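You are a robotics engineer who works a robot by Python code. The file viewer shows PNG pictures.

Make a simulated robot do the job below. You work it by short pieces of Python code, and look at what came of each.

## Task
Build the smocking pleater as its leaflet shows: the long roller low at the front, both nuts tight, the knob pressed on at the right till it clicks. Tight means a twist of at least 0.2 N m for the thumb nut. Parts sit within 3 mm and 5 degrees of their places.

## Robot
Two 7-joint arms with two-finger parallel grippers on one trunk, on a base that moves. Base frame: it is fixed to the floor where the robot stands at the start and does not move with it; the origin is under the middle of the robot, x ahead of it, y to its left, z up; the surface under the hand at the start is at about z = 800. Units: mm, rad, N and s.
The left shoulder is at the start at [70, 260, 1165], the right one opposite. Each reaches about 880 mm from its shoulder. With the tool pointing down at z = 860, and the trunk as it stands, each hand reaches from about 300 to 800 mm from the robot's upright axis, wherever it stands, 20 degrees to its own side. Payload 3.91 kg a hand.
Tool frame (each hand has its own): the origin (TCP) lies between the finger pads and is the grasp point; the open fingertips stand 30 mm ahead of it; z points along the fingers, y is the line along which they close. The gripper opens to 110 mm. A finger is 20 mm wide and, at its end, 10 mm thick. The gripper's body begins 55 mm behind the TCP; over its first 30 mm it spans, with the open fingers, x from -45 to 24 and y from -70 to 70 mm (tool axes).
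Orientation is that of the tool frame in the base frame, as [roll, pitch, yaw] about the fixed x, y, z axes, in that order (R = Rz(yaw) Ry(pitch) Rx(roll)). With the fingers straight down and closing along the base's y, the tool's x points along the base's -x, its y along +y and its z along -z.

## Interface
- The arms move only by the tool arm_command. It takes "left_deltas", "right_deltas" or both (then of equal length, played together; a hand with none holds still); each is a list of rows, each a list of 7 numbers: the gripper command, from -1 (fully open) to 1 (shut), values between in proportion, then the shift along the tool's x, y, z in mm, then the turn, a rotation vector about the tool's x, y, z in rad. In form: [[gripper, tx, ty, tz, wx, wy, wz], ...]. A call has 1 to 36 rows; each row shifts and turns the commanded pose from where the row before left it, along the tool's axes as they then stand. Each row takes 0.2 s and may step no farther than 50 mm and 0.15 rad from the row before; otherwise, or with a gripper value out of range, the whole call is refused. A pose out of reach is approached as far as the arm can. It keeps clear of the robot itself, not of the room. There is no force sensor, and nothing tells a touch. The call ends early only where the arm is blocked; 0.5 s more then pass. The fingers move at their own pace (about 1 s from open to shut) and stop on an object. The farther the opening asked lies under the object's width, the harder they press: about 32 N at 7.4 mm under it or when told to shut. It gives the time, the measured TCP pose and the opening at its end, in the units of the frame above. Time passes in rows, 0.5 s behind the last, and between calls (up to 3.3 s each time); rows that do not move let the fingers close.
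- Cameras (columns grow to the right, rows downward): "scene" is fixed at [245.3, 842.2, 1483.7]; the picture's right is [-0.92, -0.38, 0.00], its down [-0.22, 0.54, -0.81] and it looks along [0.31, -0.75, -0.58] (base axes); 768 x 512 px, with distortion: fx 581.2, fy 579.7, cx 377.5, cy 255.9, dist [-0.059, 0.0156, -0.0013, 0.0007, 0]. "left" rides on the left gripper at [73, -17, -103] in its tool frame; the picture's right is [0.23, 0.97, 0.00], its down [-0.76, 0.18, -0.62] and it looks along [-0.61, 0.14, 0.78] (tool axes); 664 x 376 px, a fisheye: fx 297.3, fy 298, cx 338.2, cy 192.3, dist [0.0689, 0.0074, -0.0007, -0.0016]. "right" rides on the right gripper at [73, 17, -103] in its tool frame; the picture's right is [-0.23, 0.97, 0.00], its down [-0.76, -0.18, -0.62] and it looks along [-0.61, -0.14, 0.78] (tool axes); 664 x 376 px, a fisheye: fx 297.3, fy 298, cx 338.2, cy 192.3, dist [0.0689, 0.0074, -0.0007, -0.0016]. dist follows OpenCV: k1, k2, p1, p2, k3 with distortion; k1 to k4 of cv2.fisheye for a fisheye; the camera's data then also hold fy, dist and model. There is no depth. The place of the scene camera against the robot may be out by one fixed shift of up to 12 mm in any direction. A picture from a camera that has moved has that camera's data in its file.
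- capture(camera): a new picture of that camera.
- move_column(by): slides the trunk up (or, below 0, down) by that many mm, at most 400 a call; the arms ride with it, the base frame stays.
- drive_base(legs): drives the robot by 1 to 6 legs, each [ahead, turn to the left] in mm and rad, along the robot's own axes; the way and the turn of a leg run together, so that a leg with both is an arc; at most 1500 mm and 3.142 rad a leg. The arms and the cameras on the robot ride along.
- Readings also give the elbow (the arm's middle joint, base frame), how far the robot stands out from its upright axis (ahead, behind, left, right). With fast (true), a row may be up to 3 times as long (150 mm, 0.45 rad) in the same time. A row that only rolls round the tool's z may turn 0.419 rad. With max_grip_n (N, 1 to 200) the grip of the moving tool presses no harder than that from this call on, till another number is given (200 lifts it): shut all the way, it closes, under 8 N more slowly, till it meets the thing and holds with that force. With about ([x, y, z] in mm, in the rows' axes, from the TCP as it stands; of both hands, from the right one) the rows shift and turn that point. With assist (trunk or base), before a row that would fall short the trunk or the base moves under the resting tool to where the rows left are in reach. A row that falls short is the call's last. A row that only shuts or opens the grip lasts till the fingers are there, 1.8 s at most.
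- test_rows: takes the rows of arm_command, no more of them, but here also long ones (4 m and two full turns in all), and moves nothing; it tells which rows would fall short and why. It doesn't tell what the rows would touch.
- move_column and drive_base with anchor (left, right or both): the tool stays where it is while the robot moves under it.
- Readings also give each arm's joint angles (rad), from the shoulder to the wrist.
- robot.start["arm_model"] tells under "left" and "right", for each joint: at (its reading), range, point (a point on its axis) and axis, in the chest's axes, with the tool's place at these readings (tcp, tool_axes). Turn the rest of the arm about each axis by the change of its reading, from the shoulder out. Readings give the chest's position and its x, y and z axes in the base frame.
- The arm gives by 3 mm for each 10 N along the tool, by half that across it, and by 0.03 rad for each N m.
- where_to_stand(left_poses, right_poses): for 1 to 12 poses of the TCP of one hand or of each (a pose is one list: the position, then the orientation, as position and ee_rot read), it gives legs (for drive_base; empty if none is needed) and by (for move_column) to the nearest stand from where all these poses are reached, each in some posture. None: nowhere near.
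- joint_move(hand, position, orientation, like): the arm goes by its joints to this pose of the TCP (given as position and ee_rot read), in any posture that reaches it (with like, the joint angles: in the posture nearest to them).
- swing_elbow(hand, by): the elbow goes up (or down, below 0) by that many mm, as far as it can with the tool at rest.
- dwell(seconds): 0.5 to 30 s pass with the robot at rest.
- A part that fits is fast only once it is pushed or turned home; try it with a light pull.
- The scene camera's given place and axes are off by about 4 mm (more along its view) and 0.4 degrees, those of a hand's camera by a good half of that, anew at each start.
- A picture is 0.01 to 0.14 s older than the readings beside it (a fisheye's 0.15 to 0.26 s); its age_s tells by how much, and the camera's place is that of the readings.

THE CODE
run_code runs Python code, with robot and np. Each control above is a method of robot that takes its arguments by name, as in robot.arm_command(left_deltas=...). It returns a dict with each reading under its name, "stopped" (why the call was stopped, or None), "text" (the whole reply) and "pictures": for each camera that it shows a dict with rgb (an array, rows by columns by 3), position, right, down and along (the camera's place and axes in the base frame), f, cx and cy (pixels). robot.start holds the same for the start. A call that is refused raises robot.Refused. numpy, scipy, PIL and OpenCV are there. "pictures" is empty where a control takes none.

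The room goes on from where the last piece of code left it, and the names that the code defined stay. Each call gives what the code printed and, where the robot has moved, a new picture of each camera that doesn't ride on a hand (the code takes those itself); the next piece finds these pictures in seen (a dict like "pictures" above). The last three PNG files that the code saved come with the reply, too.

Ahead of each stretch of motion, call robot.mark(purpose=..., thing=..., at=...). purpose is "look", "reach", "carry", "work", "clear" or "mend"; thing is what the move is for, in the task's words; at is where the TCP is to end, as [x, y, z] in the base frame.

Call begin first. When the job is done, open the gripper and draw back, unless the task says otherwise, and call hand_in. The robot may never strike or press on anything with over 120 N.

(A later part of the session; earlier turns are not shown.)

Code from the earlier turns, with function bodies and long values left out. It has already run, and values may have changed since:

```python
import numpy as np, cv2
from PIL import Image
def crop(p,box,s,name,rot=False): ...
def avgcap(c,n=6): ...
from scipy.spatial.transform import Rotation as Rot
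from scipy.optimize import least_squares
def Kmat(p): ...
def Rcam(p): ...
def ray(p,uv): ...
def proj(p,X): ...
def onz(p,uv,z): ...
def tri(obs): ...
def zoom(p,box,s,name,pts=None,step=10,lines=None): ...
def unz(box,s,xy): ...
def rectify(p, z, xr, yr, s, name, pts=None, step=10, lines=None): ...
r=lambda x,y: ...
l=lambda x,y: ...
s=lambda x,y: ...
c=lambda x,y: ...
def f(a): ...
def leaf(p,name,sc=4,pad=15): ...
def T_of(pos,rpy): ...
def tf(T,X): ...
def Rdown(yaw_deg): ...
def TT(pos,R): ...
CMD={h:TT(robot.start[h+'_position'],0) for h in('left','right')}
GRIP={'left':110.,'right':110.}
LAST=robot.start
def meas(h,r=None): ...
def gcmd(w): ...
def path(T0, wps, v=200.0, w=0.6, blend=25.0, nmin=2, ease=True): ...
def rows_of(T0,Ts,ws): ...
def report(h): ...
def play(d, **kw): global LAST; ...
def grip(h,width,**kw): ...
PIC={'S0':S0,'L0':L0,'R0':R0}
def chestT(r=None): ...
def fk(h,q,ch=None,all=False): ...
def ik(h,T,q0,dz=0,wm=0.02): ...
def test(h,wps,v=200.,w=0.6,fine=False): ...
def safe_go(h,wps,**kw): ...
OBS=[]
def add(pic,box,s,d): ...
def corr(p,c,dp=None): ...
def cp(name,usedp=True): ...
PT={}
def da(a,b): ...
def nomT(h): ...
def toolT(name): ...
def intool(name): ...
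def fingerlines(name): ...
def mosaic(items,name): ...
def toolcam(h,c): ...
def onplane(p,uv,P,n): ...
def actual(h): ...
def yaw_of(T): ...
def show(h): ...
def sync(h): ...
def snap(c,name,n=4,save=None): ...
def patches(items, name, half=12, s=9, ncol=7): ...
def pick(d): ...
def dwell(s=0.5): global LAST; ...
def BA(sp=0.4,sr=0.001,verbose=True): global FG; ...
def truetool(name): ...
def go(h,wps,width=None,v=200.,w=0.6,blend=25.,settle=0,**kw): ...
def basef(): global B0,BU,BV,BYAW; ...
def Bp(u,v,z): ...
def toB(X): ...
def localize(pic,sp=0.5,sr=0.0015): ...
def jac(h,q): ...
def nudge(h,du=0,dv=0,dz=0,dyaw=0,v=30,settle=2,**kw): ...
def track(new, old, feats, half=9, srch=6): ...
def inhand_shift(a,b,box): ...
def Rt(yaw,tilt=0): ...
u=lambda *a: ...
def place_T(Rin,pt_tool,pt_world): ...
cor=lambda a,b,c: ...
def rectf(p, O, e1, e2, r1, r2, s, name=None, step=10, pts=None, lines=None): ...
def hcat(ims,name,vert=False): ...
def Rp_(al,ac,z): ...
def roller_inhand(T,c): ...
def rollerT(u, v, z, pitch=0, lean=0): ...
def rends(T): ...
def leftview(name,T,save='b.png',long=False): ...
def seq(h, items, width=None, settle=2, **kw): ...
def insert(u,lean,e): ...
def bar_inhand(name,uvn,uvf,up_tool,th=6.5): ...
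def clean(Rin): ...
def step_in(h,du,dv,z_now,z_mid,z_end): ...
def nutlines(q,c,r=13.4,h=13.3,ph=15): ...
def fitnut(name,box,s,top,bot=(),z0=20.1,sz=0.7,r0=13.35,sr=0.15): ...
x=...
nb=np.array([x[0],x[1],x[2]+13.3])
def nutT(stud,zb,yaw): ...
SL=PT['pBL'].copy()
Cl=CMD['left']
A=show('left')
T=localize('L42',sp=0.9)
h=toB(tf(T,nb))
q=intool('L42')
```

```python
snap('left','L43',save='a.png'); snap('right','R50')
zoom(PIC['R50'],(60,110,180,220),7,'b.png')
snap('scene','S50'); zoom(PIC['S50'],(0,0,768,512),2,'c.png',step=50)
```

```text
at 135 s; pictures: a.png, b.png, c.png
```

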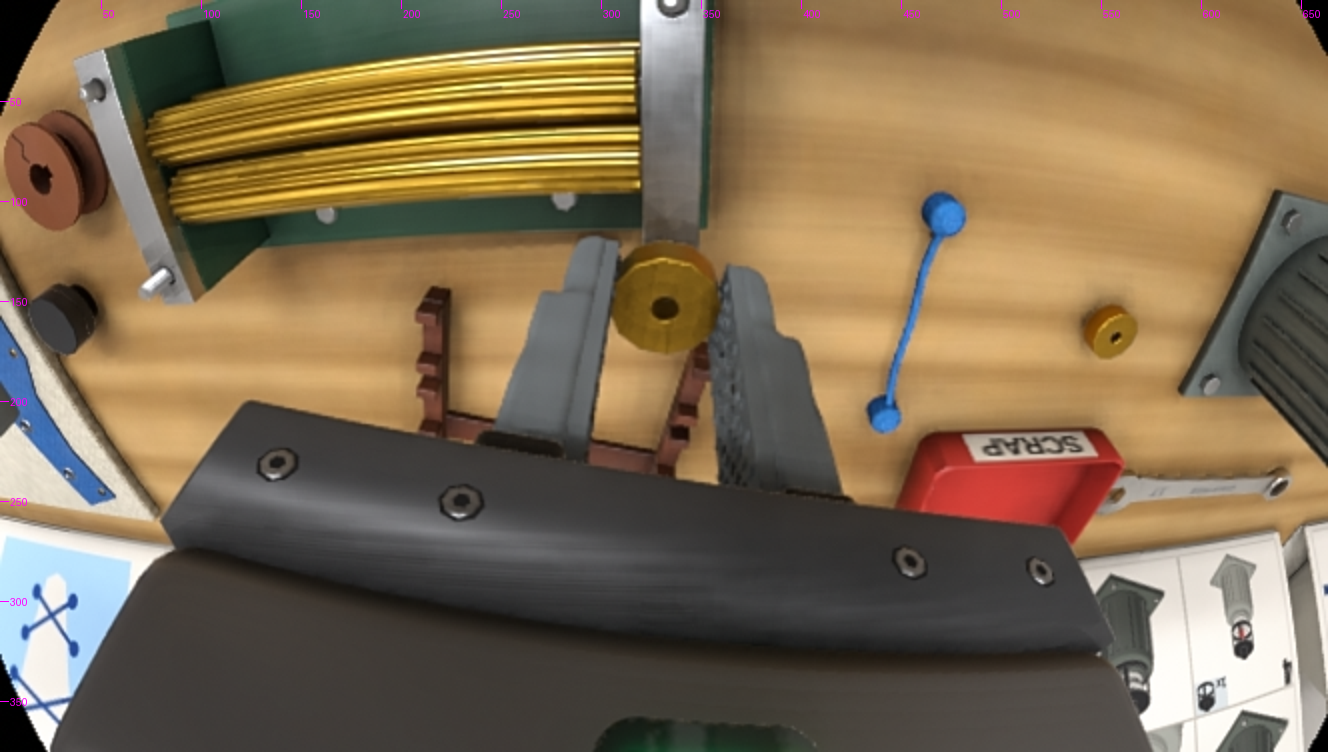

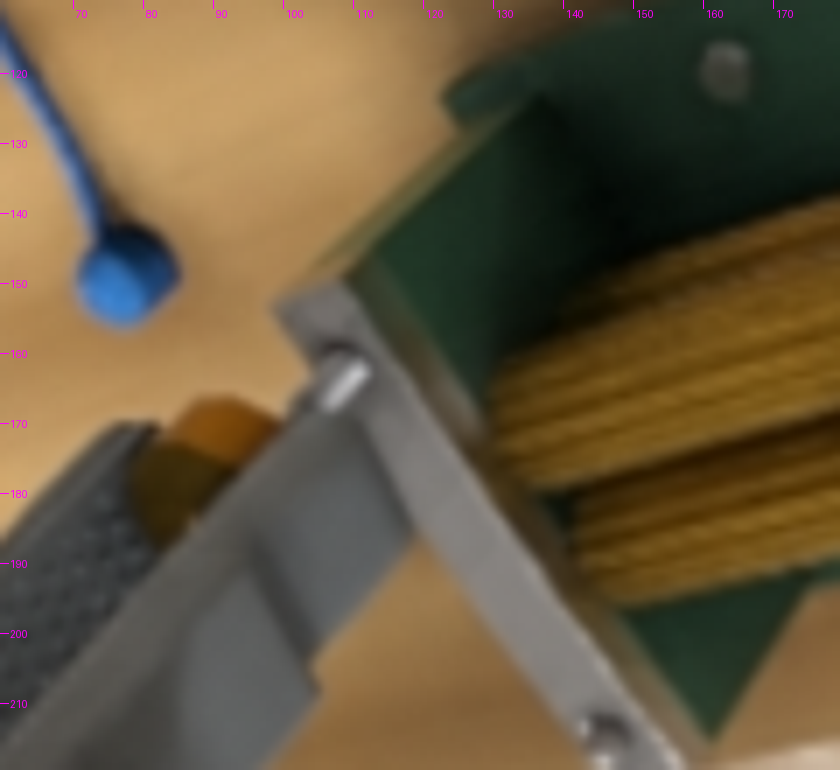

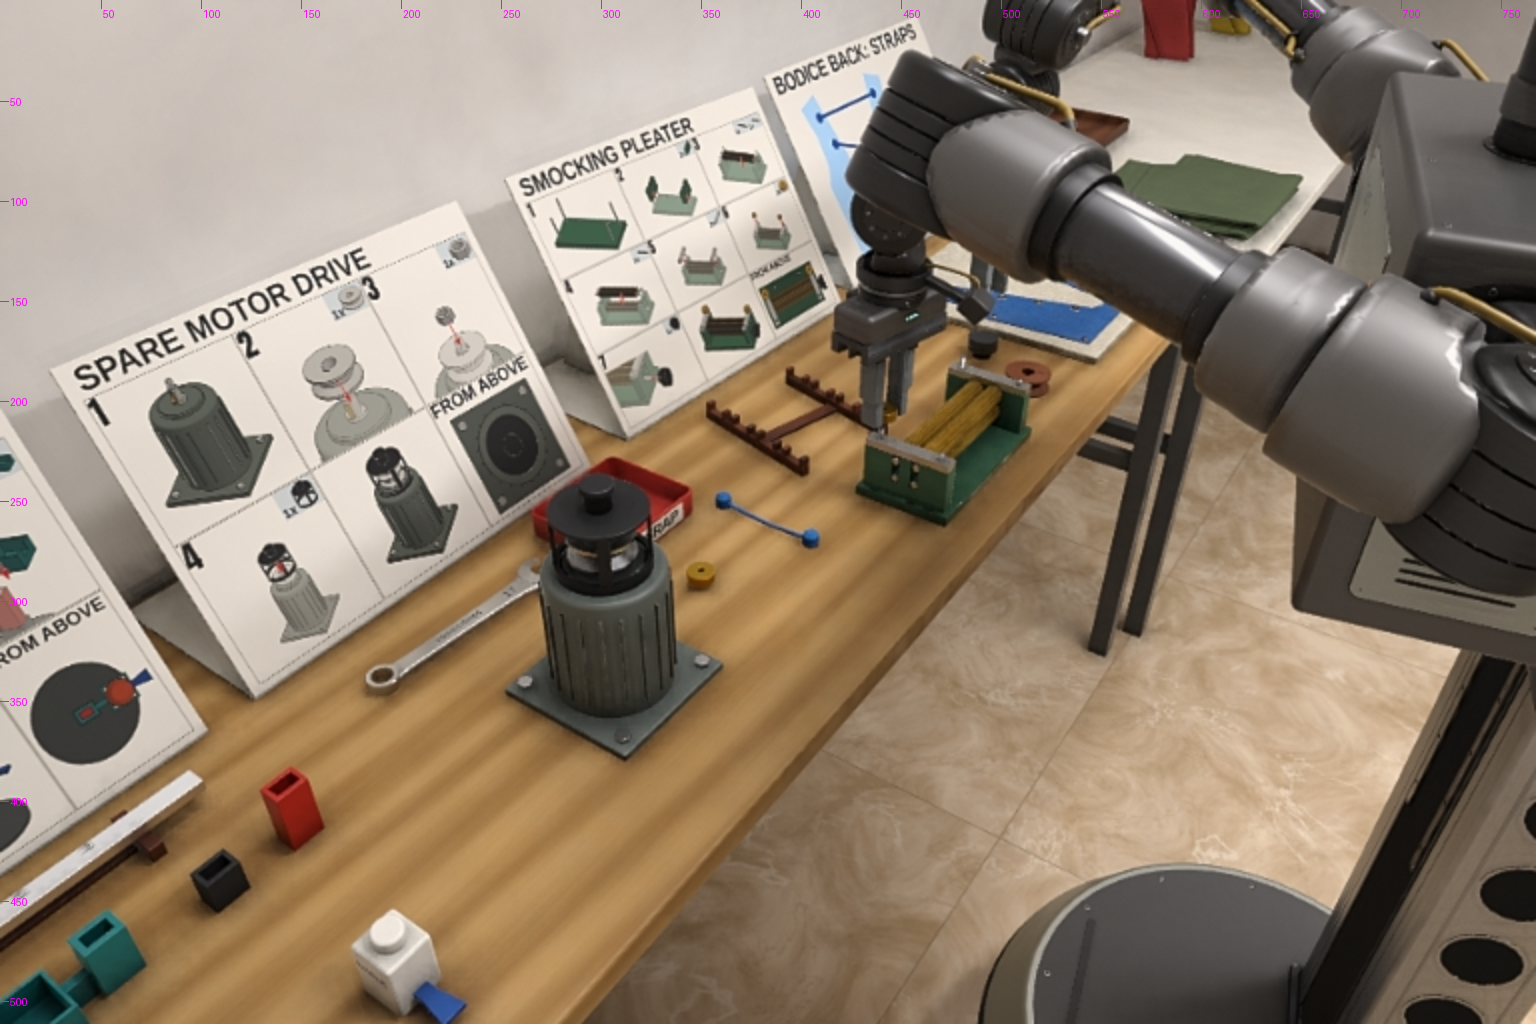

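```python
robot.mark(purpose='carry',thing='left thumb nut',at=[496.5,-106.5,909])
step_in('left',1.0,1.0,886.2,881.5,876.8)
snap('left','L44',save='a.png'); snap('right','R51')
zoom(PIC['R51'],(60,110,180,220),7,'b.png')
print([x[1] for x in OBS if x[0]=='L42'])
track('L44','L42',[x[1] for x in OBS if x[0]=='L42'])
T=localize('L44'); print(toB(T[:3,3]+T[:3,:3]@nb), yaw_of(T)); print(inhand_shift('L43','L44',(305,120,360,180)))
show('left')
```

```text
left t 136.6 pos [ 496.8 -106.6  910.9] err [ 0.1 -0.4  1.5] rot [-0.001  0.003 -0.002] w 25.1 q [1.789, -0.319, -1.901, 1.213, -1.265, 0.333, 2.679] stop None
['sL', 'sR', 'pFL', 'pBR', 'bBL', 'n2']
L44 dp [ 0.37  1.74 -0.01] [0.3 0.2 0.1] rms 0.37
[ 33.505  89.953 875.9  ] -25.143095551061656
in-hand shift px [0. 0.] 0.95
[0. 0.]
left actual [ 494.97 -108.12  909.75] yaw -25.15 err [-1.71 -1.92  0.34] [-0.9  2.3 -2.6]
at 137 s; pictures: scene, a.png, b.png
```

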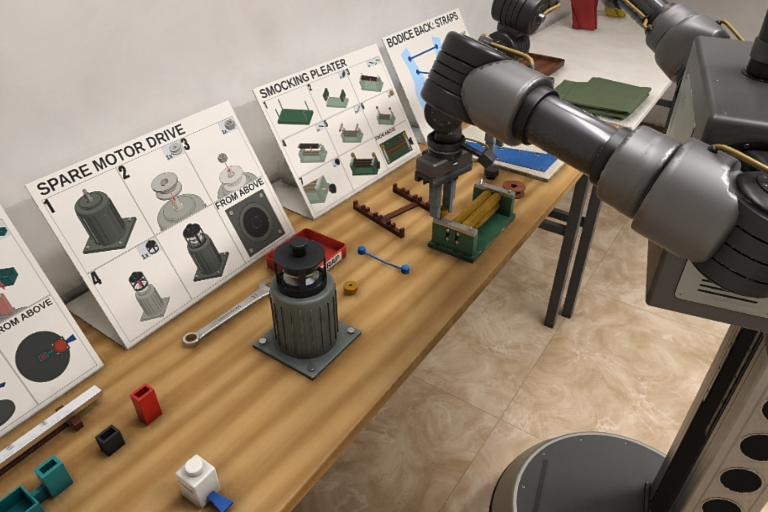

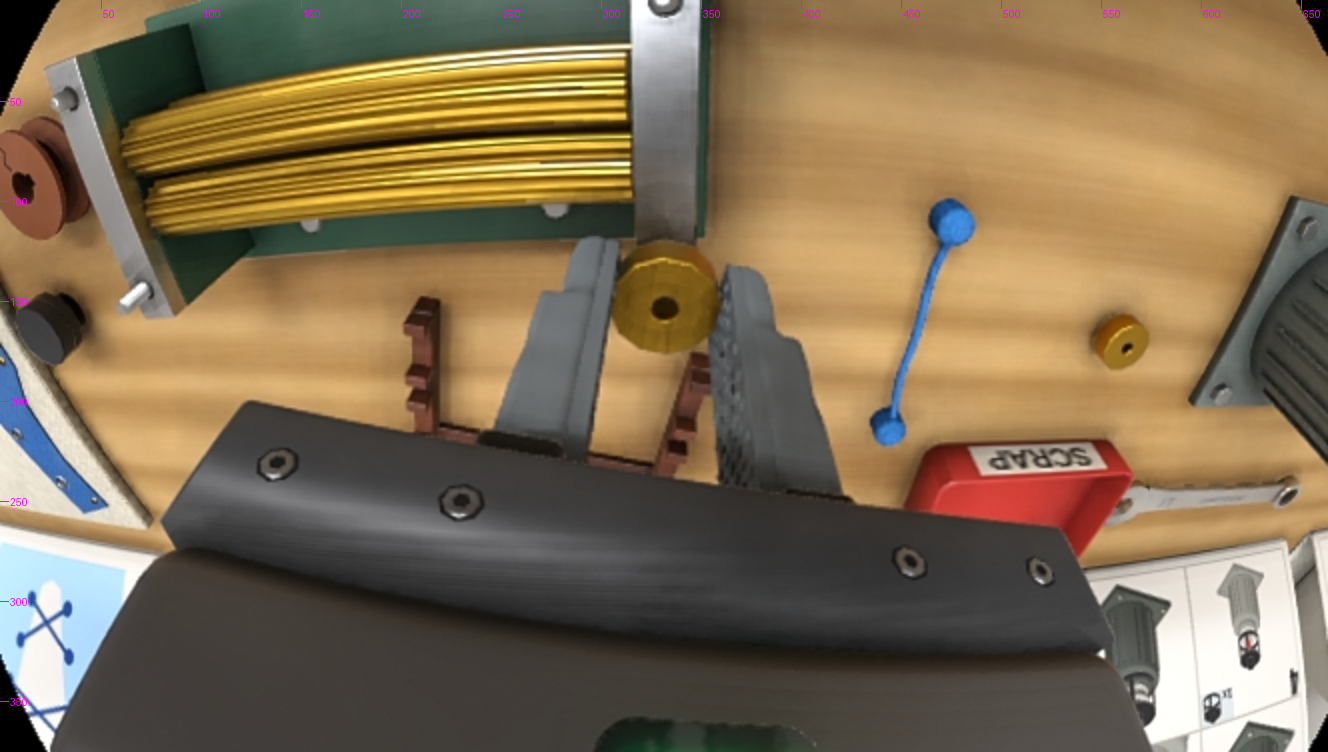

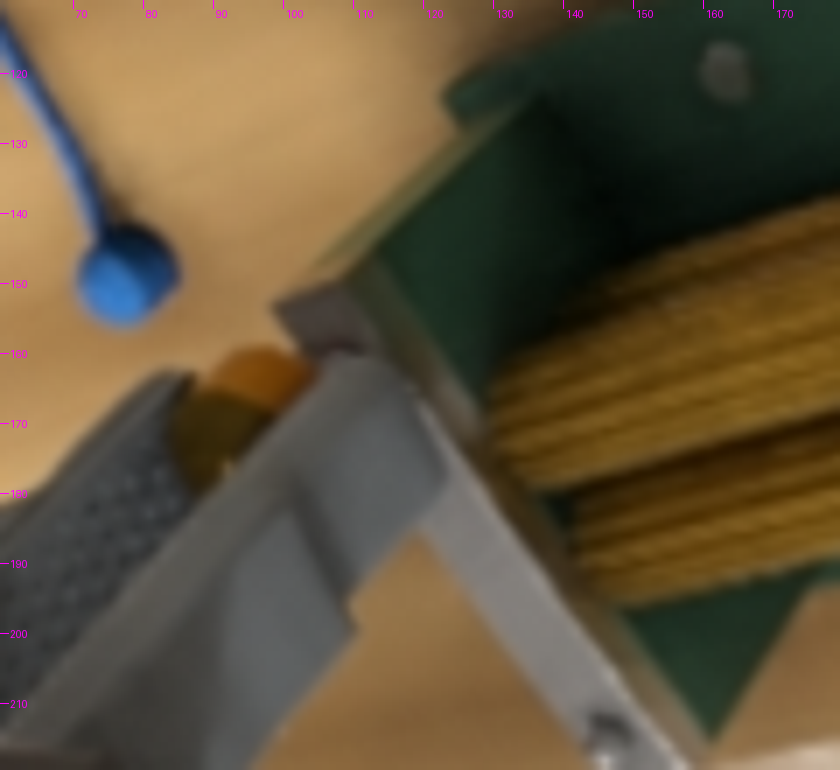

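```python
nudge('left',du=0.2,dv=-0.3,dz=-3.5,v=15)
snap('left','L45',save='a.png')
track('L45','L44',[x[1] for x in OBS if x[0]=='L44'])
T=localize('L45'); print(toB(T[:3,3]+T[:3,:3]@nb), yaw_of(T)); print(inhand_shift('L43','L45',(305,120,360,180)))
print(CMD['left'][:3,3]); show('left')
```

```text
left t 137.5 pos [ 495.9 -107.   905.6] err [-0.9 -0.5 -0.3] rot [ 0.004  0.003 -0.002] w 25.0 q [1.785, -0.326, -1.925, 1.208, -1.244, 0.339, 2.686] stop None
L45 dp [0.69 0.86 0.34] [ 0.4 -0.4  0.4] rms 0.46
[ 33.64   89.875 871.651] -25.146381324253312
in-hand shift px [0.  0.5] 0.88
[0.  0.5]
[ 496.811 -106.54   905.909]
left actual [ 494.72 -107.46  905.1 ] yaw -25.17 err [-2.09 -0.92 -0.81] [ 1.9  3.7 -3. ]
at 138 s; pictures: scene, a.png
```

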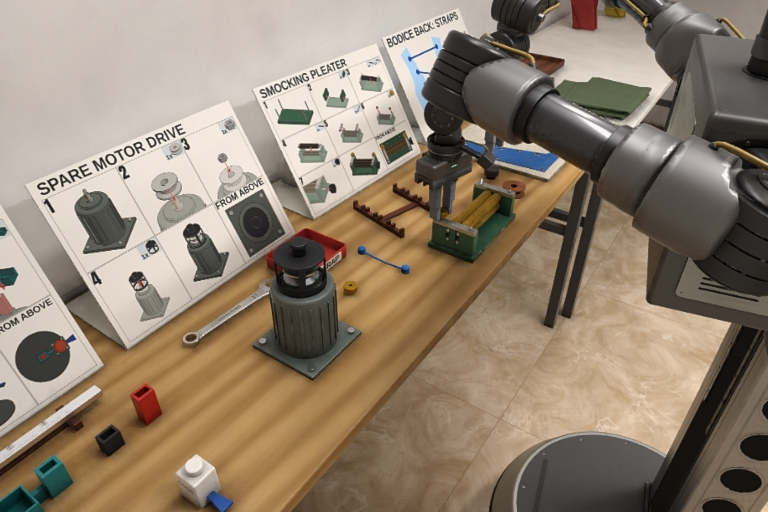

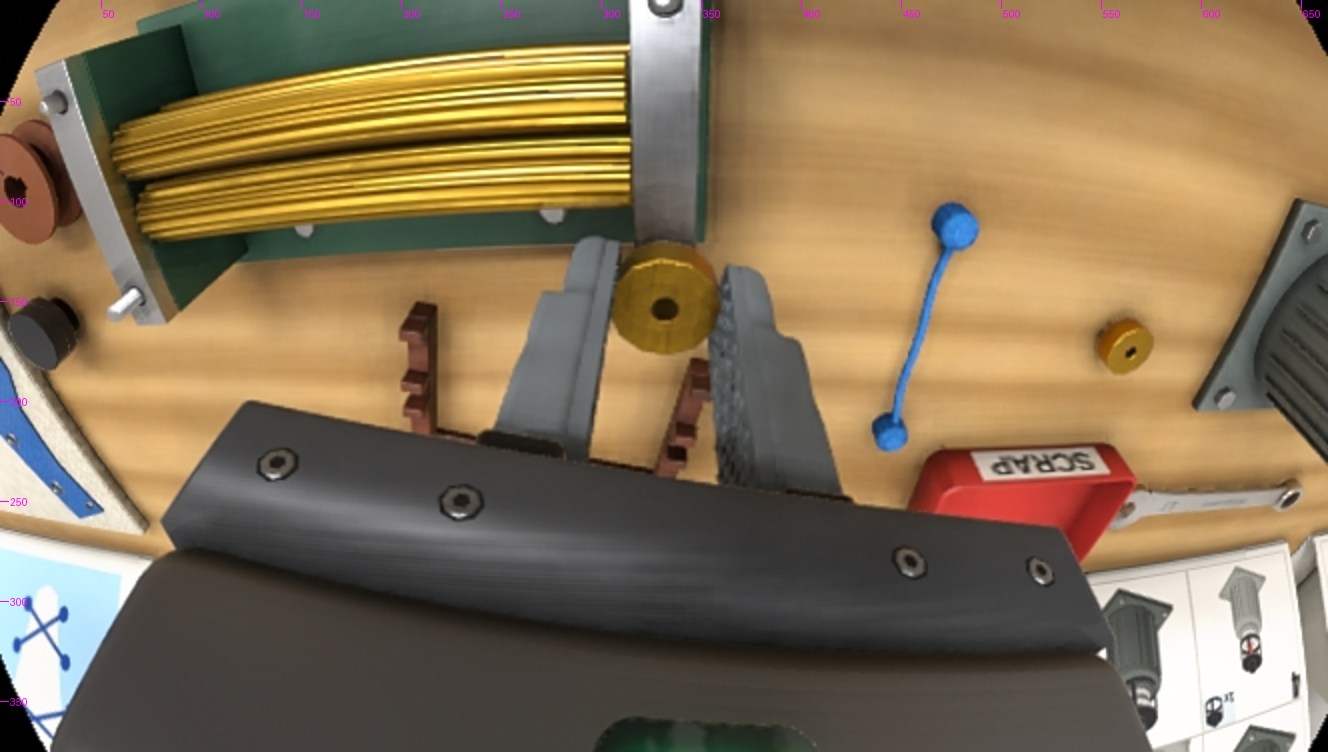

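```python
nudge('left',dz=-3.0,v=15)
snap('left','L46',save='a.png')
track('L46','L45',[x[1] for x in OBS if x[0]=='L45'])
T=localize('L46'); print(toB(T[:3,3]+T[:3,:3]@nb), yaw_of(T)); print(inhand_shift('L43','L46',(305,120,360,180)))
print(CMD['left'][:3,3]); show('left')
```

```text
left t 138.4 pos [ 496.6 -106.5  903.7] err [-0.2  0.   0.8] rot [-0.001  0.003 -0.009] w 24.5 q [1.78, -0.326, -1.927, 1.208, -1.239, 0.335, 2.681] stop None
L46 dp [-0.59  1.81  0.26] [0.1 1.3 0.2] rms 0.57
[ 33.846  89.541 870.016] -25.49138127480134
in-hand shift px [0.5 0. ] 0.84
[0.5 0. ]
[ 496.811 -106.54   902.909]
left actual [ 496.26 -108.66  903.66] yaw -25.5 err [-0.55 -2.12  0.75] [ 0.2  0.5 -8.7]
at 138 s; pictures: scene, a.png
```

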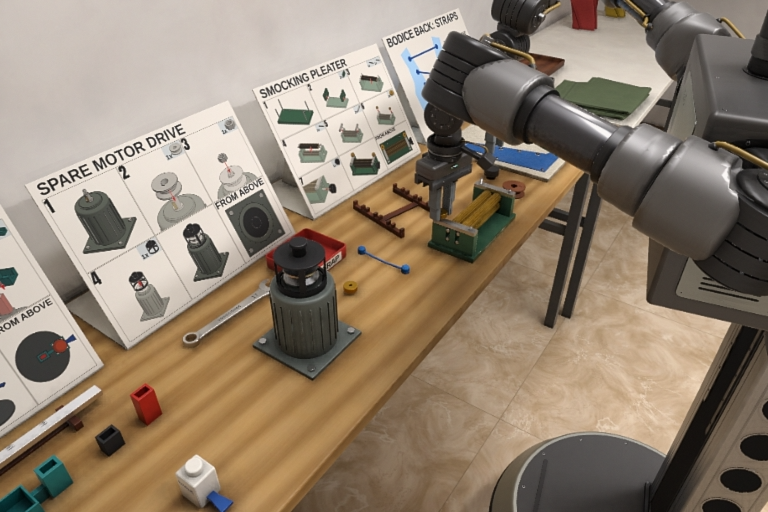

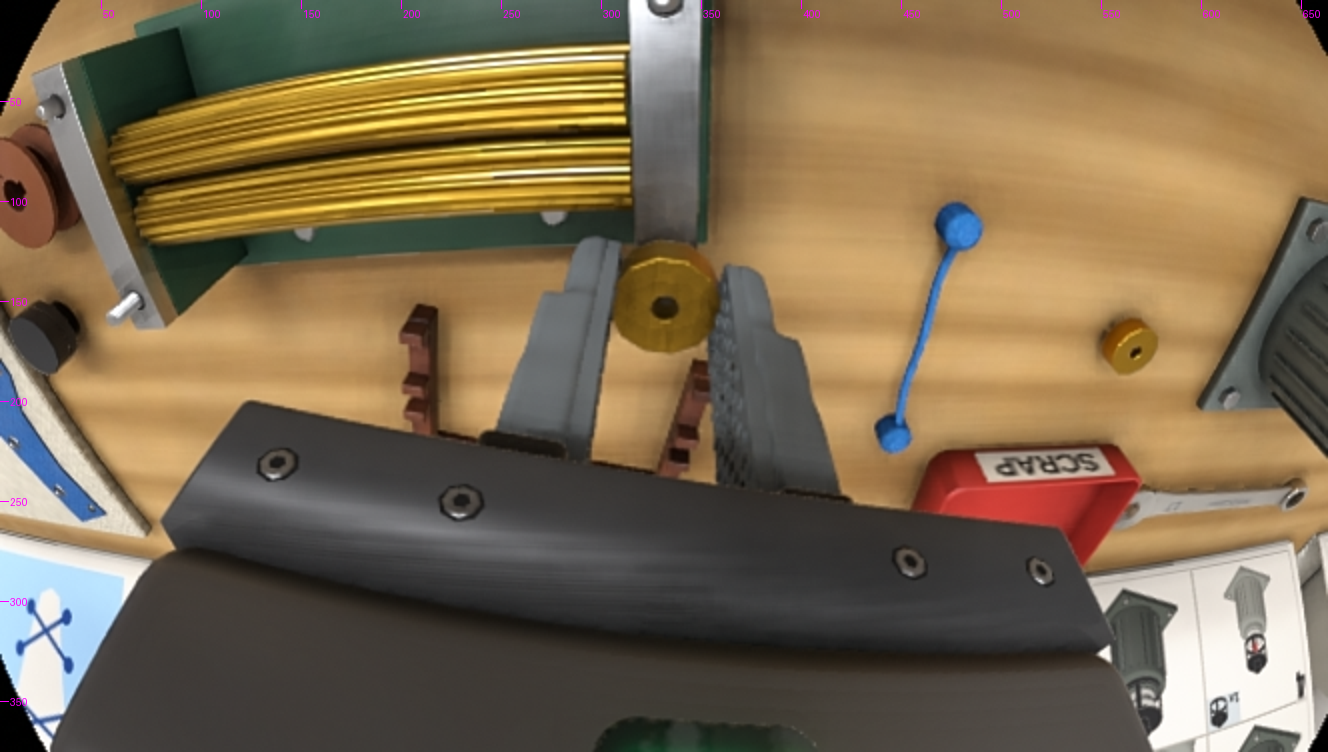

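```python
def rollrows(h,deg,dz,width,step=0.32):
    ang=np.radians(deg); n=max(2,int(np.ceil(abs(ang)/step))+1)
    wt=np.ones(n); 
    if n>=4: wt[0]=wt[-1]=.5
    wt/=wt.sum(); g=rows_of(CMD[h],[CMD[h]],[width])[0][0]
    return [[g,0,0,float(dz*w),0,0,float(ang*w)] for w in wt]
def apply_rows(h,rows,about=None):
    T=CMD[h].copy(); A=np.eye(4)
    if about is not None: A[:3,3]=about
    for r in rows:
        D=np.eye(4); D[:3,3]=r[1:4]; D[:3,:3]=Rot.from_rotvec(r[4:7]).as_matrix(); T=T@A@D@np.linalg.inv(A)
    return T
rows=rollrows('left',318,1.5,0)
print(len(rows),rows[:2])
print(robot.test_rows(left_deltas=rows)['text'])
```

```text
19 [[1.0, 0, 0, 0.041666666666666664, 0, 0, 0.15417075059283245], [1.0, 0, 0, 0.08333333333333333, 0, 0, 0.3083415011856649]]
every row is in reach
at 138 s; pictures: scene
```

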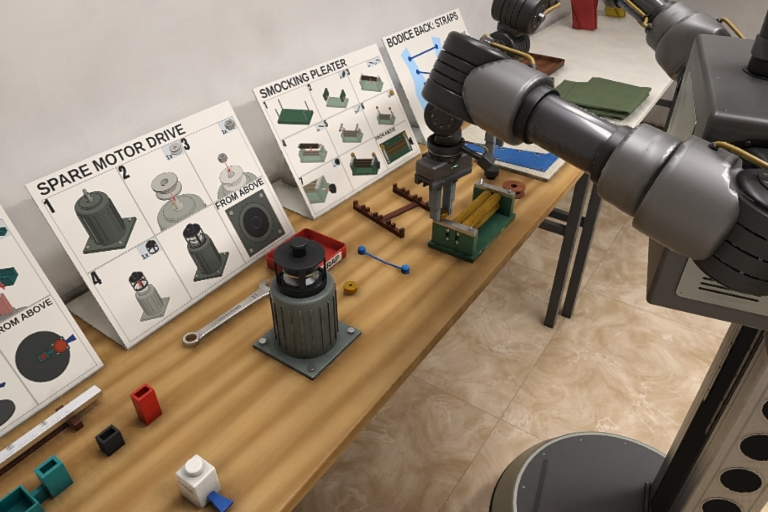

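```python
def twist(h,deg,dz,width,about=None,step=0.32,settle=2,**kw):
    global LAST
    rows=rollrows(h,deg,dz,width,step); rows+= [[rows[0][0],0,0,0,0,0,0]]*settle
    a={h+'_deltas':rows}
    if about is not None: a['about']=[float(x) for x in about]
    LAST=robot.arm_command(**a,**kw)
    CMD[h]=apply_rows(h,rows,about); GRIP[h]=width
    if LAST['stopped']: print('STOPPED',LAST['text'])
    report(h); return LAST
robot.mark(purpose='work',thing='left thumb nut',at=[496.8,-106.5,901])
for dz,ab in [(1.5,[-0.75,0,0]),(1.5,None),(0,[-0.75,0,0]),(0,None)]:
    try:
        twist('left',318,dz,0,about=ab); print('ok',dz,ab); break
    except robot.Refused as e: print('refused',dz,ab,e)
snap('left','L47',save='a.png'); snap('right','R52')
zoom(PIC['R52'],(60,110,180,220),7,'b.png')
print(inhand_shift('L46','L47',(305,120,360,180))); show('left')
```

```text
left t 142.7 pos [ 496.1 -108.   904.2] err [-0.7 -0.9  2.8] rot [-0.    -0.001 -0.006] w 24.0 q [1.916, -0.37, -2.161, 1.295, -0.944, 0.494, -2.693] stop None
ok 1.5 [-0.75, 0, 0]
in-hand shift px [0.5 0.5] 0.82
[0.5 0.5]
left actual [ 495.23 -108.29  902.88] yaw 16.72 err [-1.54 -1.21  1.47] [-0.6 -0.  -4.9]
at 143 s; pictures: scene, a.png, b.png
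```

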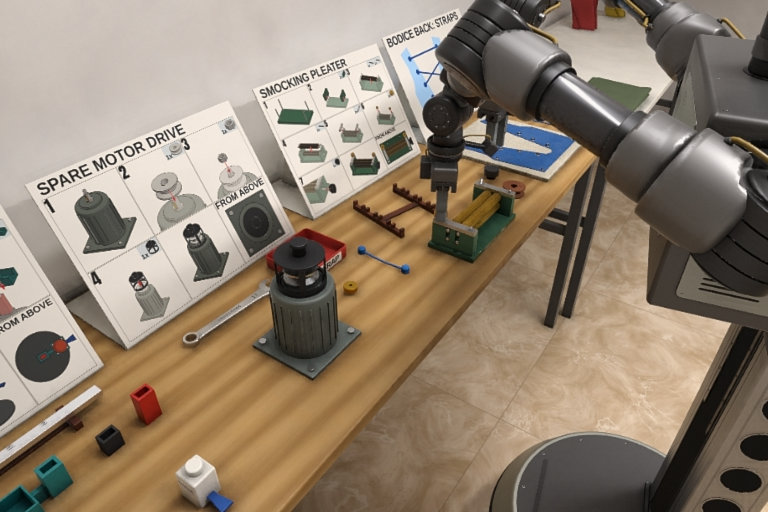

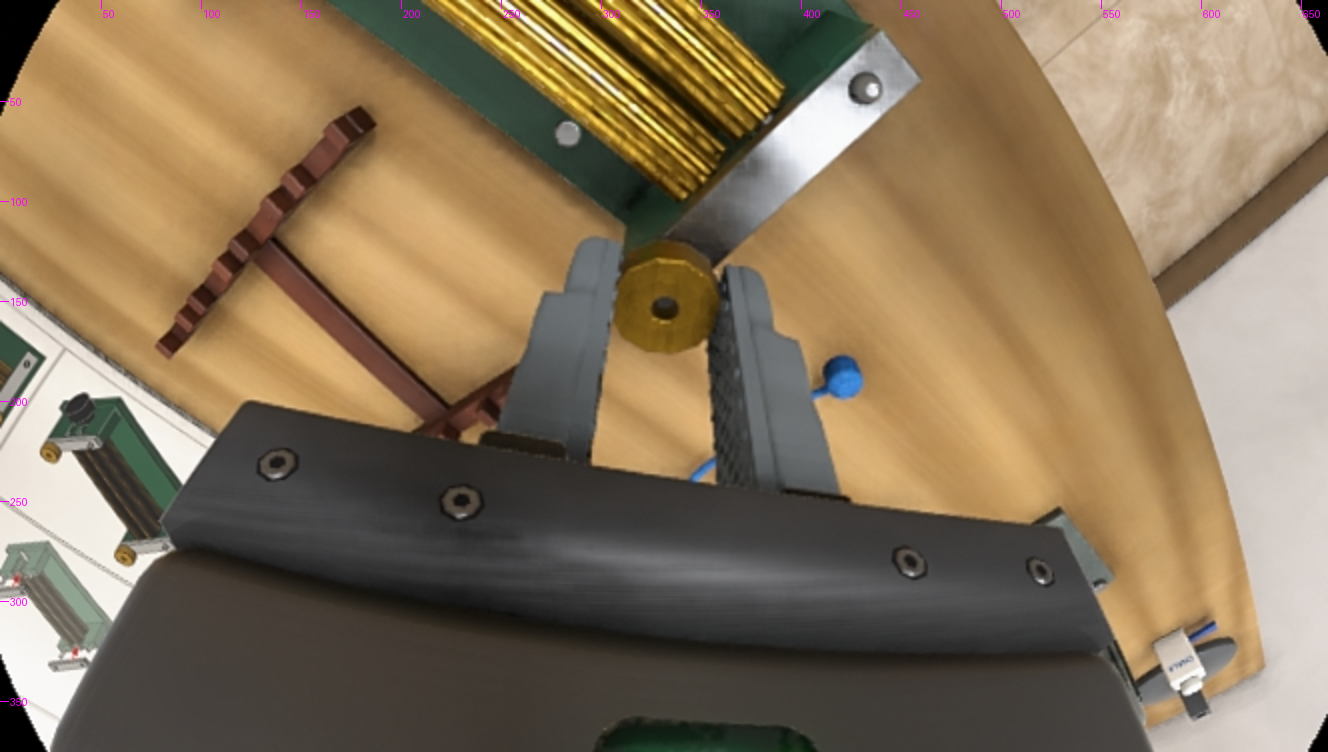

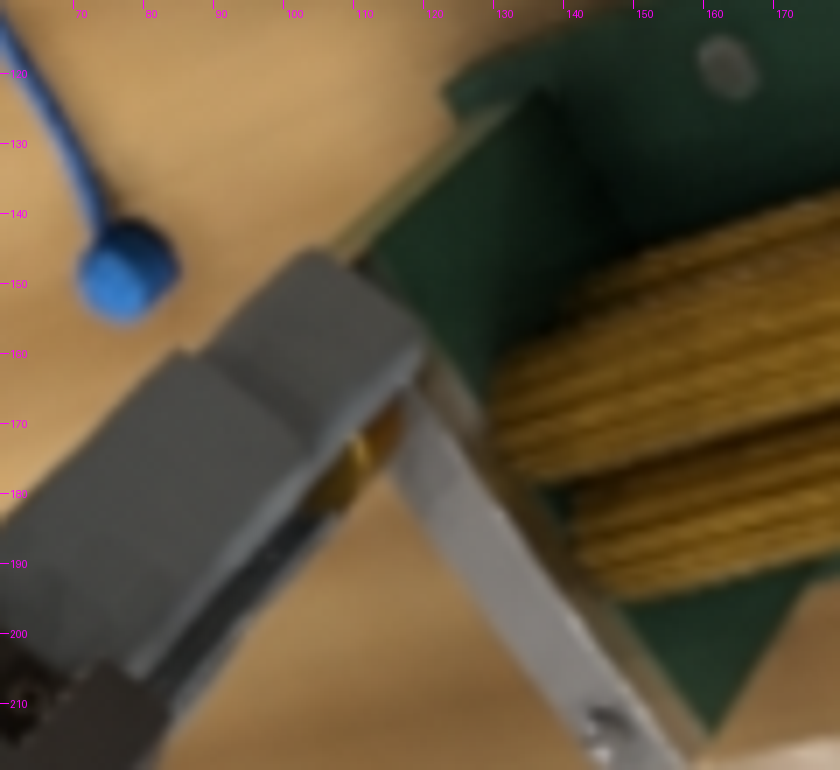

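```python
patches([('L47','sL'),('L47','pFL'),('L46','sL'),('L46','pFL')],'a.png',half=14,s=12,ncol=4)
def side(names,box,s,file):
    ims=[Image.fromarray(PIC[n]['rgb']).crop(box).resize(((box[2]-box[0])*s,(box[3]-box[1])*s),Image.BICUBIC) for n in names]
    W=sum(i.width for i in ims); im=Image.new('RGB',(W,ims[0].height)); x=0
    for i in ims: im.paste(i,(x,0)); x+=i.width
    im.save(file)
side(['L43','L46','L47'],(295,108,370,188),7,'b.png')
```

```text
at 143 s; pictures: a.png, b.png
```

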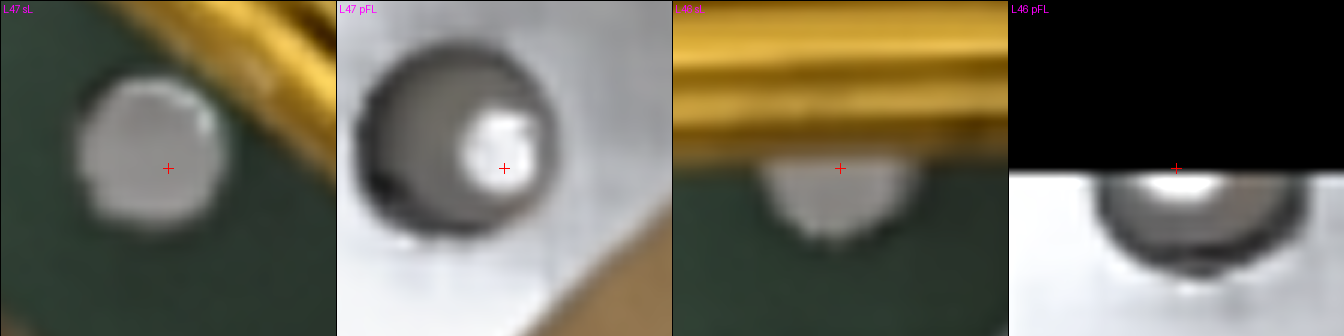

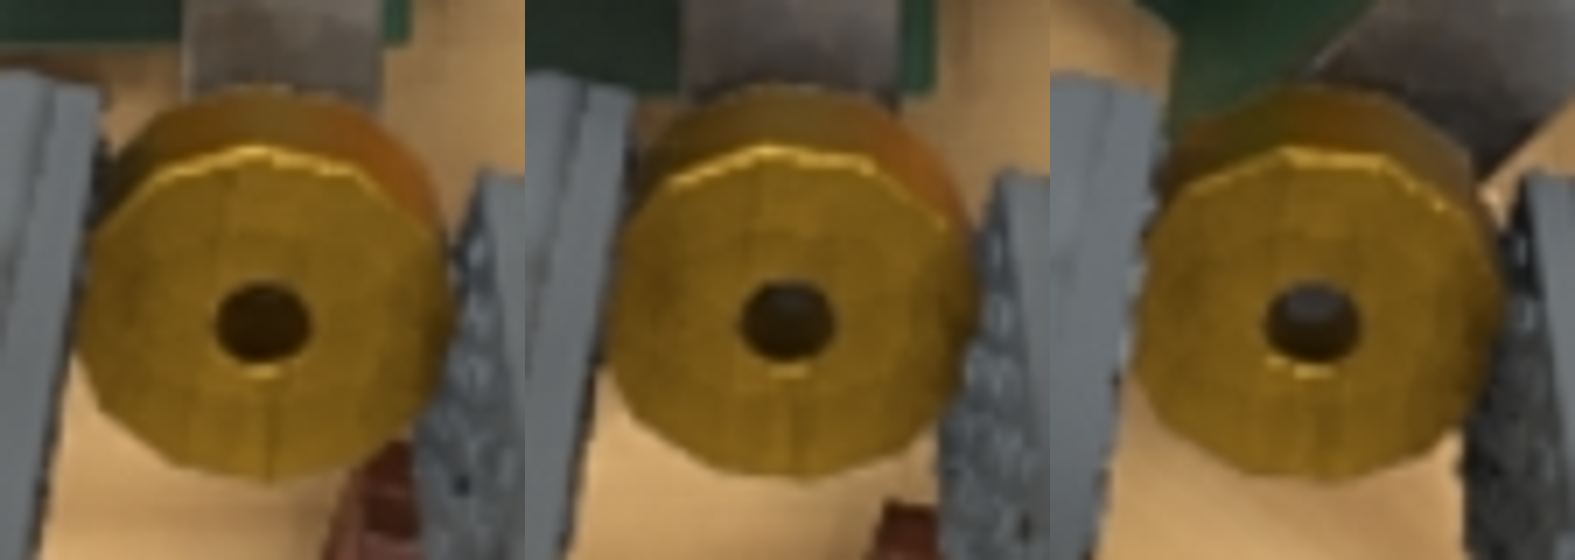

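```python
AB=[-0.75,0,0]
def regrip(h,deg,dz=0,width=35,about=None):
    global LAST
    go_=gcmd(width)
    rows=[[go_,0,0,0,0,0,0]]+rollrows(h,-deg,dz,width,0.39)+[[go_,0,0,0,0,0,0],[1,0,0,0,0,0,0]]
    a={h+'_deltas':rows}
    if about is not None: a['about']=[float(x) for x in about]
    LAST=robot.arm_command(**a)
    CMD[h]=apply_rows(h,rows,about); GRIP[h]=0
    if LAST['stopped']: print('STOPPED',LAST['text'])
    report(h); return LAST
regrip('left',327,dz=-0.6,about=AB)
snap('left','L48',save='a.png')
track('L48','L45',[x[1] for x in OBS if x[0]=='L45'])
side(['L46','L47','L48'],(295,108,370,188),7,'b.png'); show('left')
```

```text
left t 147.7 pos [ 497.  -106.1  900.8] err [ 0.2  0.6 -1.2] rot [-0.007 -0.002 -0.   ] w 25.6 q [1.726, -0.311, -1.834, 1.183, -1.33, 0.251, 2.798] stop None
left actual [ 496.3  -108.59  901.58] yaw -15.97 err [-0.47 -1.94 -0.43] [-7.3 -3.3  0.6]
at 148 s; pictures: scene, a.png, b.png
```

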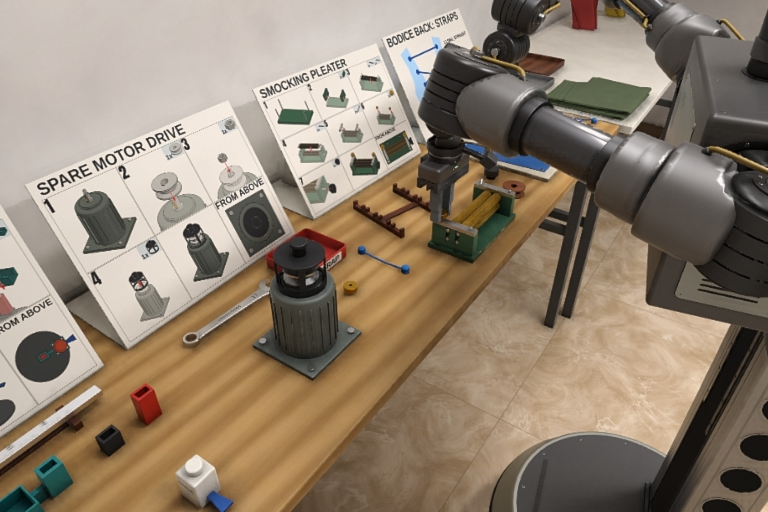

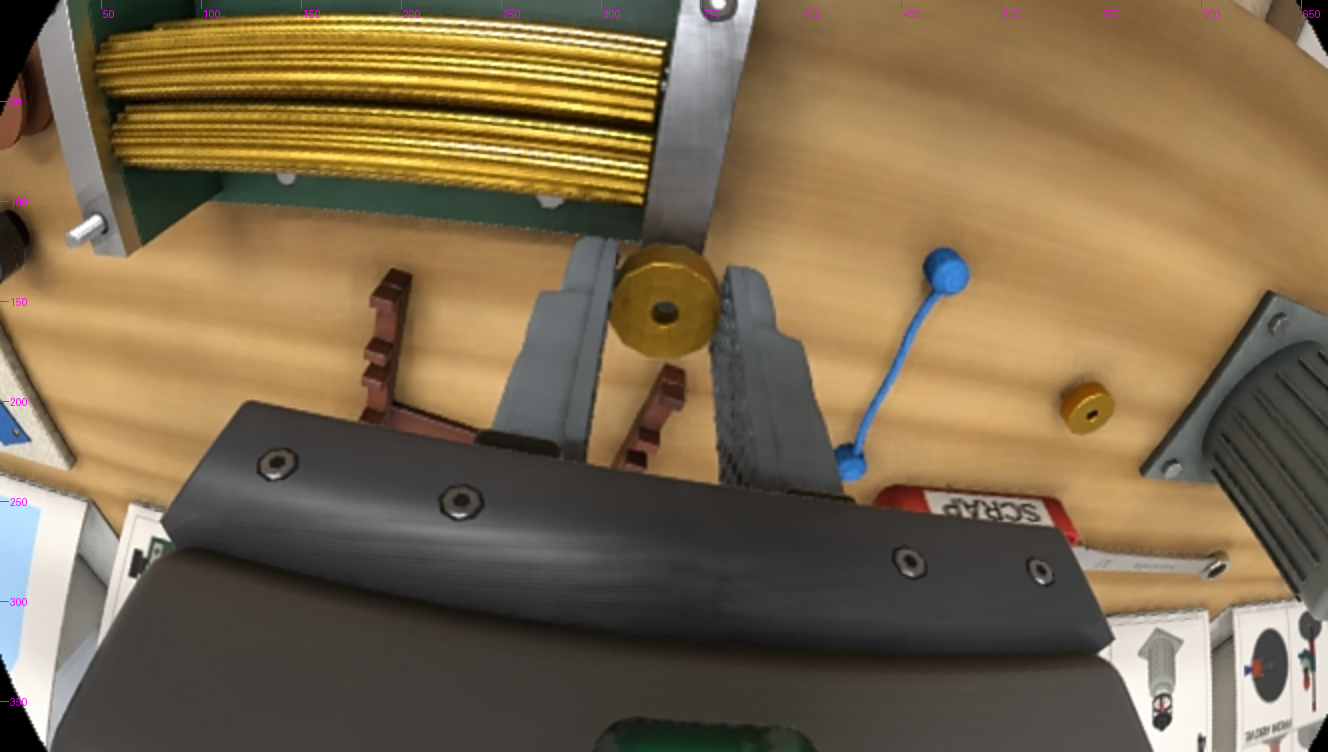

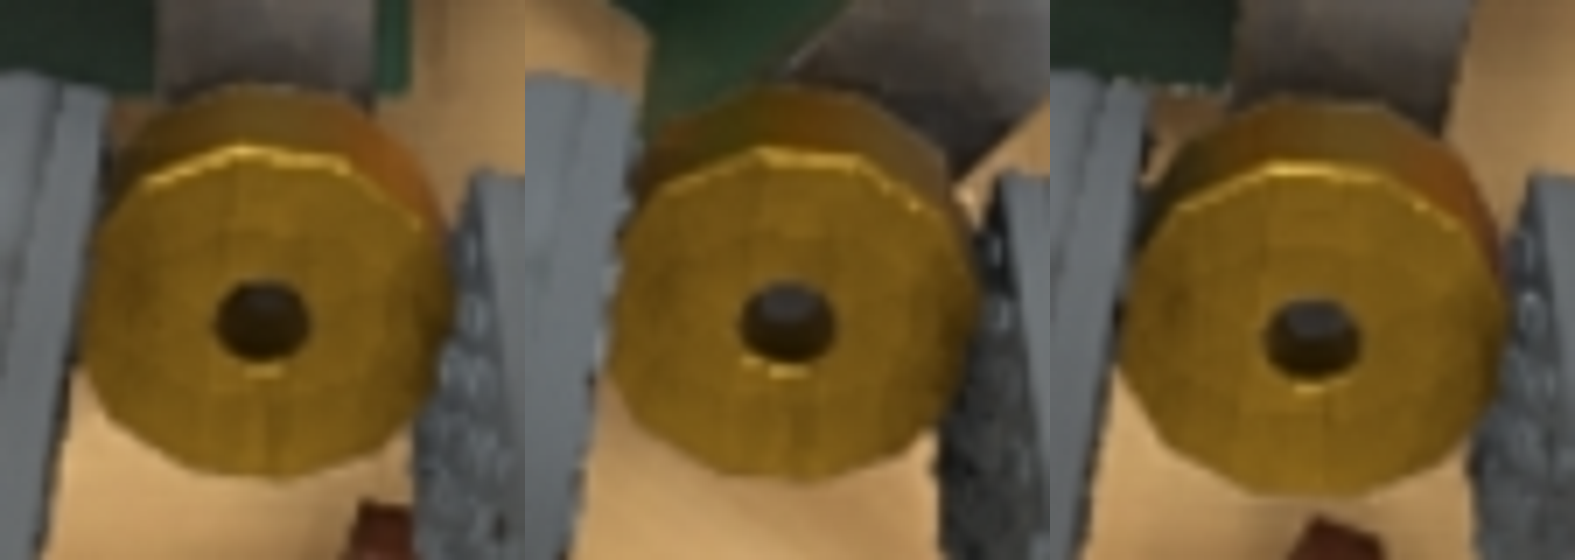

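```python
twist('left',327,0.9,0,about=AB)
snap('left','L49',save='a.png')
side(['L47','L48','L49'],(295,108,370,188),7,'b.png'); show('left')
```

```text
left t 151.9 pos [ 496.2 -107.8  898.9] err [-0.6 -0.7 -2.2] rot [-0.002 -0.001 -0.002] w 25.8 q [1.941, -0.382, -2.21, 1.316, -0.873, 0.515, -2.648] stop None
left actual [ 496.26 -108.41  900.69] yaw 16.77 err [-0.52 -1.34 -0.42] [-1.4 -0.6 -4.1]
at 152 s; pictures: scene, a.png, b.png
```

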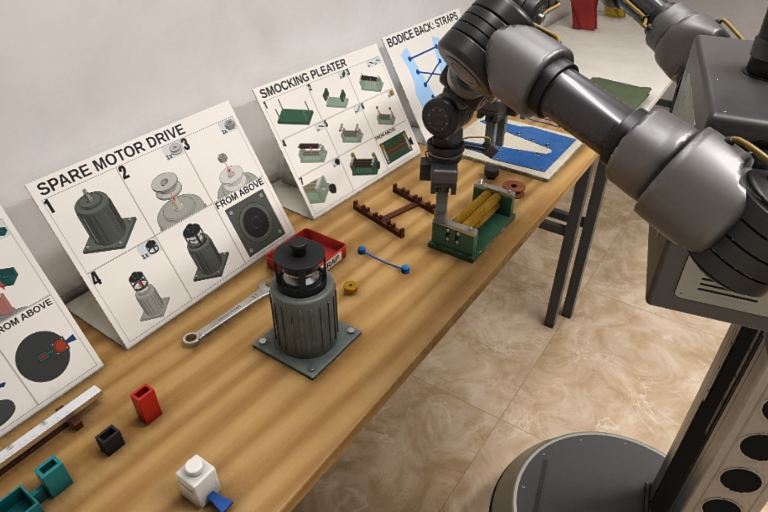

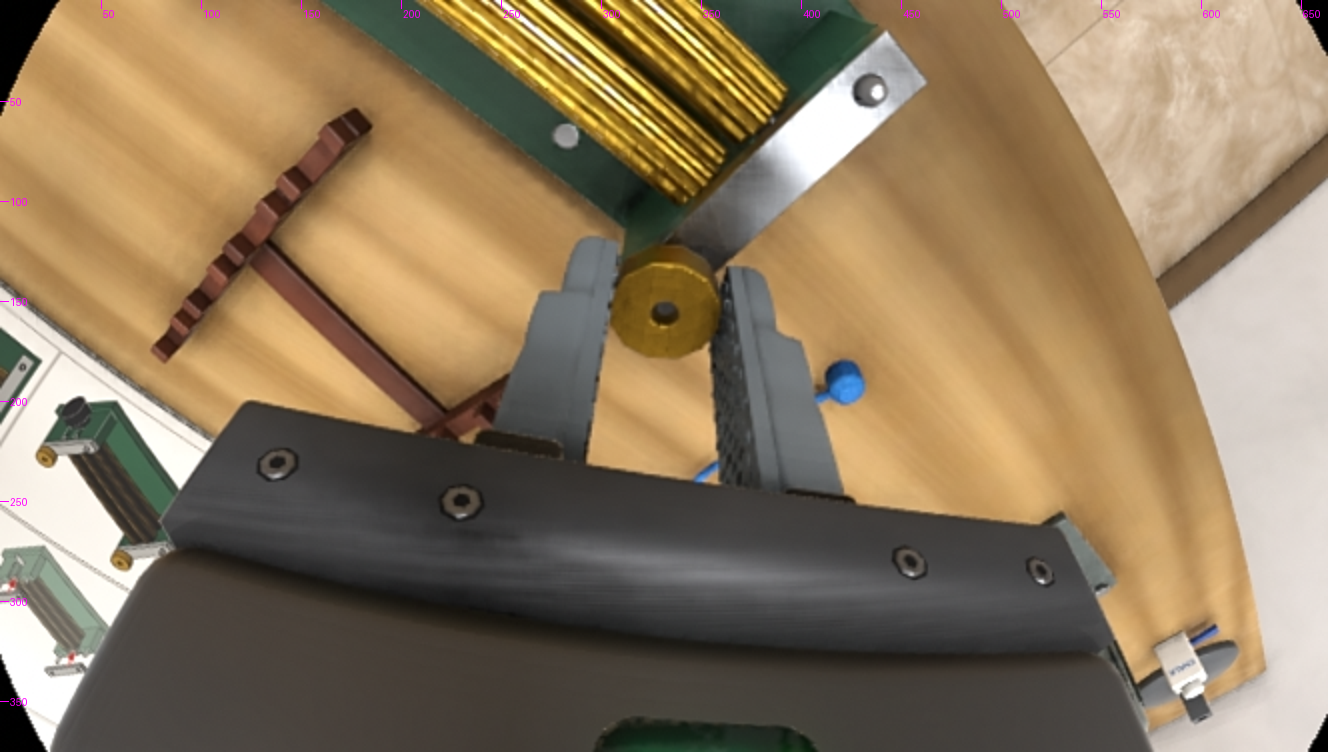

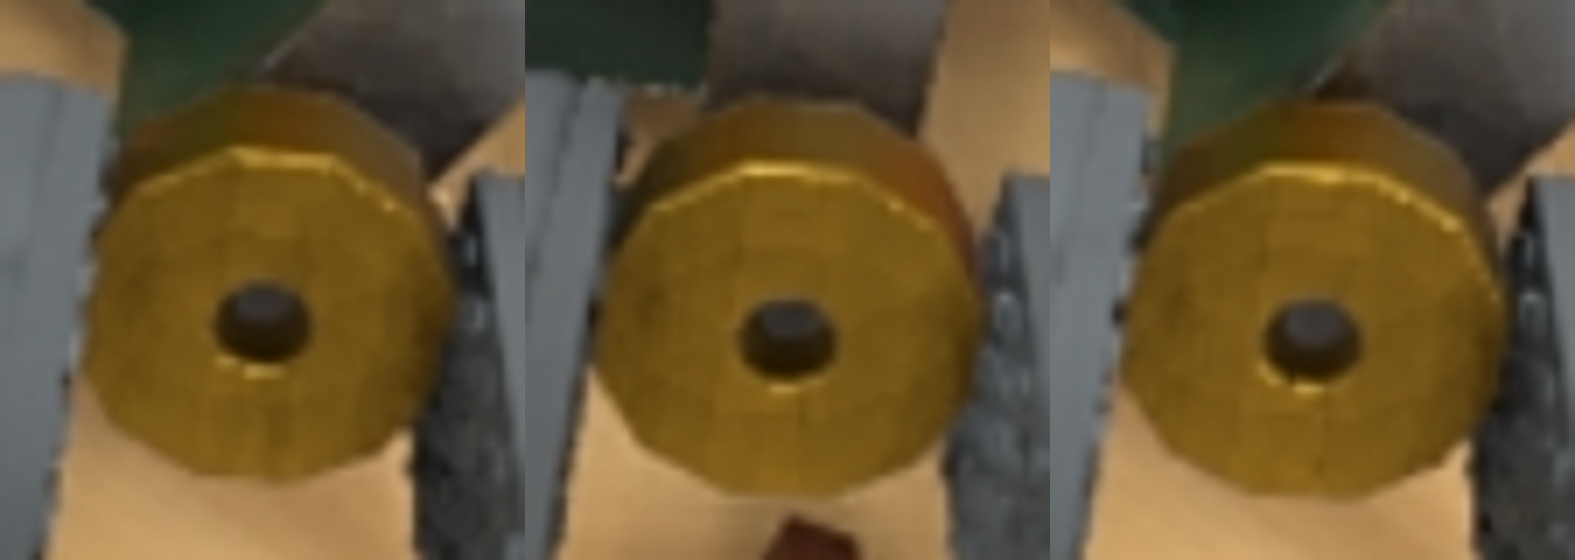

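```python
patches([('L47','sL'),('L47','pFL')],'a.png',half=14,s=12,ncol=4)
pick({('L47','sL'):(154,150),('L47','pFL'):(500,151)})
track('L49','L47',['sL','pFL'],half=10)
def match(new,old,uv0,half=8,srch=7,S=5):
    g0=cv2.cvtColor(PIC[old]['rgb'],cv2.COLOR_RGB2GRAY).astype(np.float32); g1=cv2.cvtColor(PIC[new]['rgb'],cv2.COLOR_RGB2GRAY).astype(np.float32)
    def pat(g,uv,hf):
        n=2*hf*S+1; M=np.array([[1/S,0,uv[0]-hf],[0,1/S,uv[1]-hf]])
        return cv2.warpAffine(g,M,(n,n),flags=cv2.INTER_CUBIC|cv2.WARP_INVERSE_MAP,borderMode=cv2.BORDER_REPLICATE)
    m=cv2.matchTemplate(pat(g1,uv0,half+srch),pat(g0,uv0,half),cv2.TM_CCOEFF_NORMED); _,mx,_,loc=cv2.minMaxLoc(m)
    return np.array(uv0)+np.array(loc)/S-srch,mx
def nutz(pic,uv,stud):
    p=cp(pic)
    s=least_squares(lambda z:proj(p,np.array([stud[0],stud[1],z[0]]))[0]-uv,[880.])
    return round(s.x[0],2),s.fun.round(2)
box=(295,108,370,188)
for n,xy in [('L46',(262,322)),('L47',(262,323)),('L48',(262,339)),('L49',(262,339))]:
    T=localize(n); uv=unz(box,7,xy)
    print(n,'tool z',T[2,3].round(2),'nut top',nutz(n,uv,PT['pBL']))
```

```text
L46 dp [-0.59  1.81  0.26] [0.1 1.3 0.2] rms 0.57
L46 tool z 903.83 nut top (np.float64(883.32), array([-0.19, -0.01]))
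L47 dp [ 0.37  0.51 -0.23] [ 1.2 -0.7  0.8] rms 0.27
L47 tool z 902.74 nut top (np.float64(882.63), array([0.45, 0.01]))
L48 dp [-0.61  2.1  -0.57] [-0.4  2.5 -1.9] rms 1.28
L48 tool z 900.83 nut top (np.float64(882.52), array([-0.54, -0.02]))
L49 dp [-0.31  0.5  -0.66] [1.3 0.5 0.9] rms 0.44
L49 tool z 900.04 nut top (np.float64(882.18), array([0.84, 0.02]))
at 152 s; pictures: a.png
```

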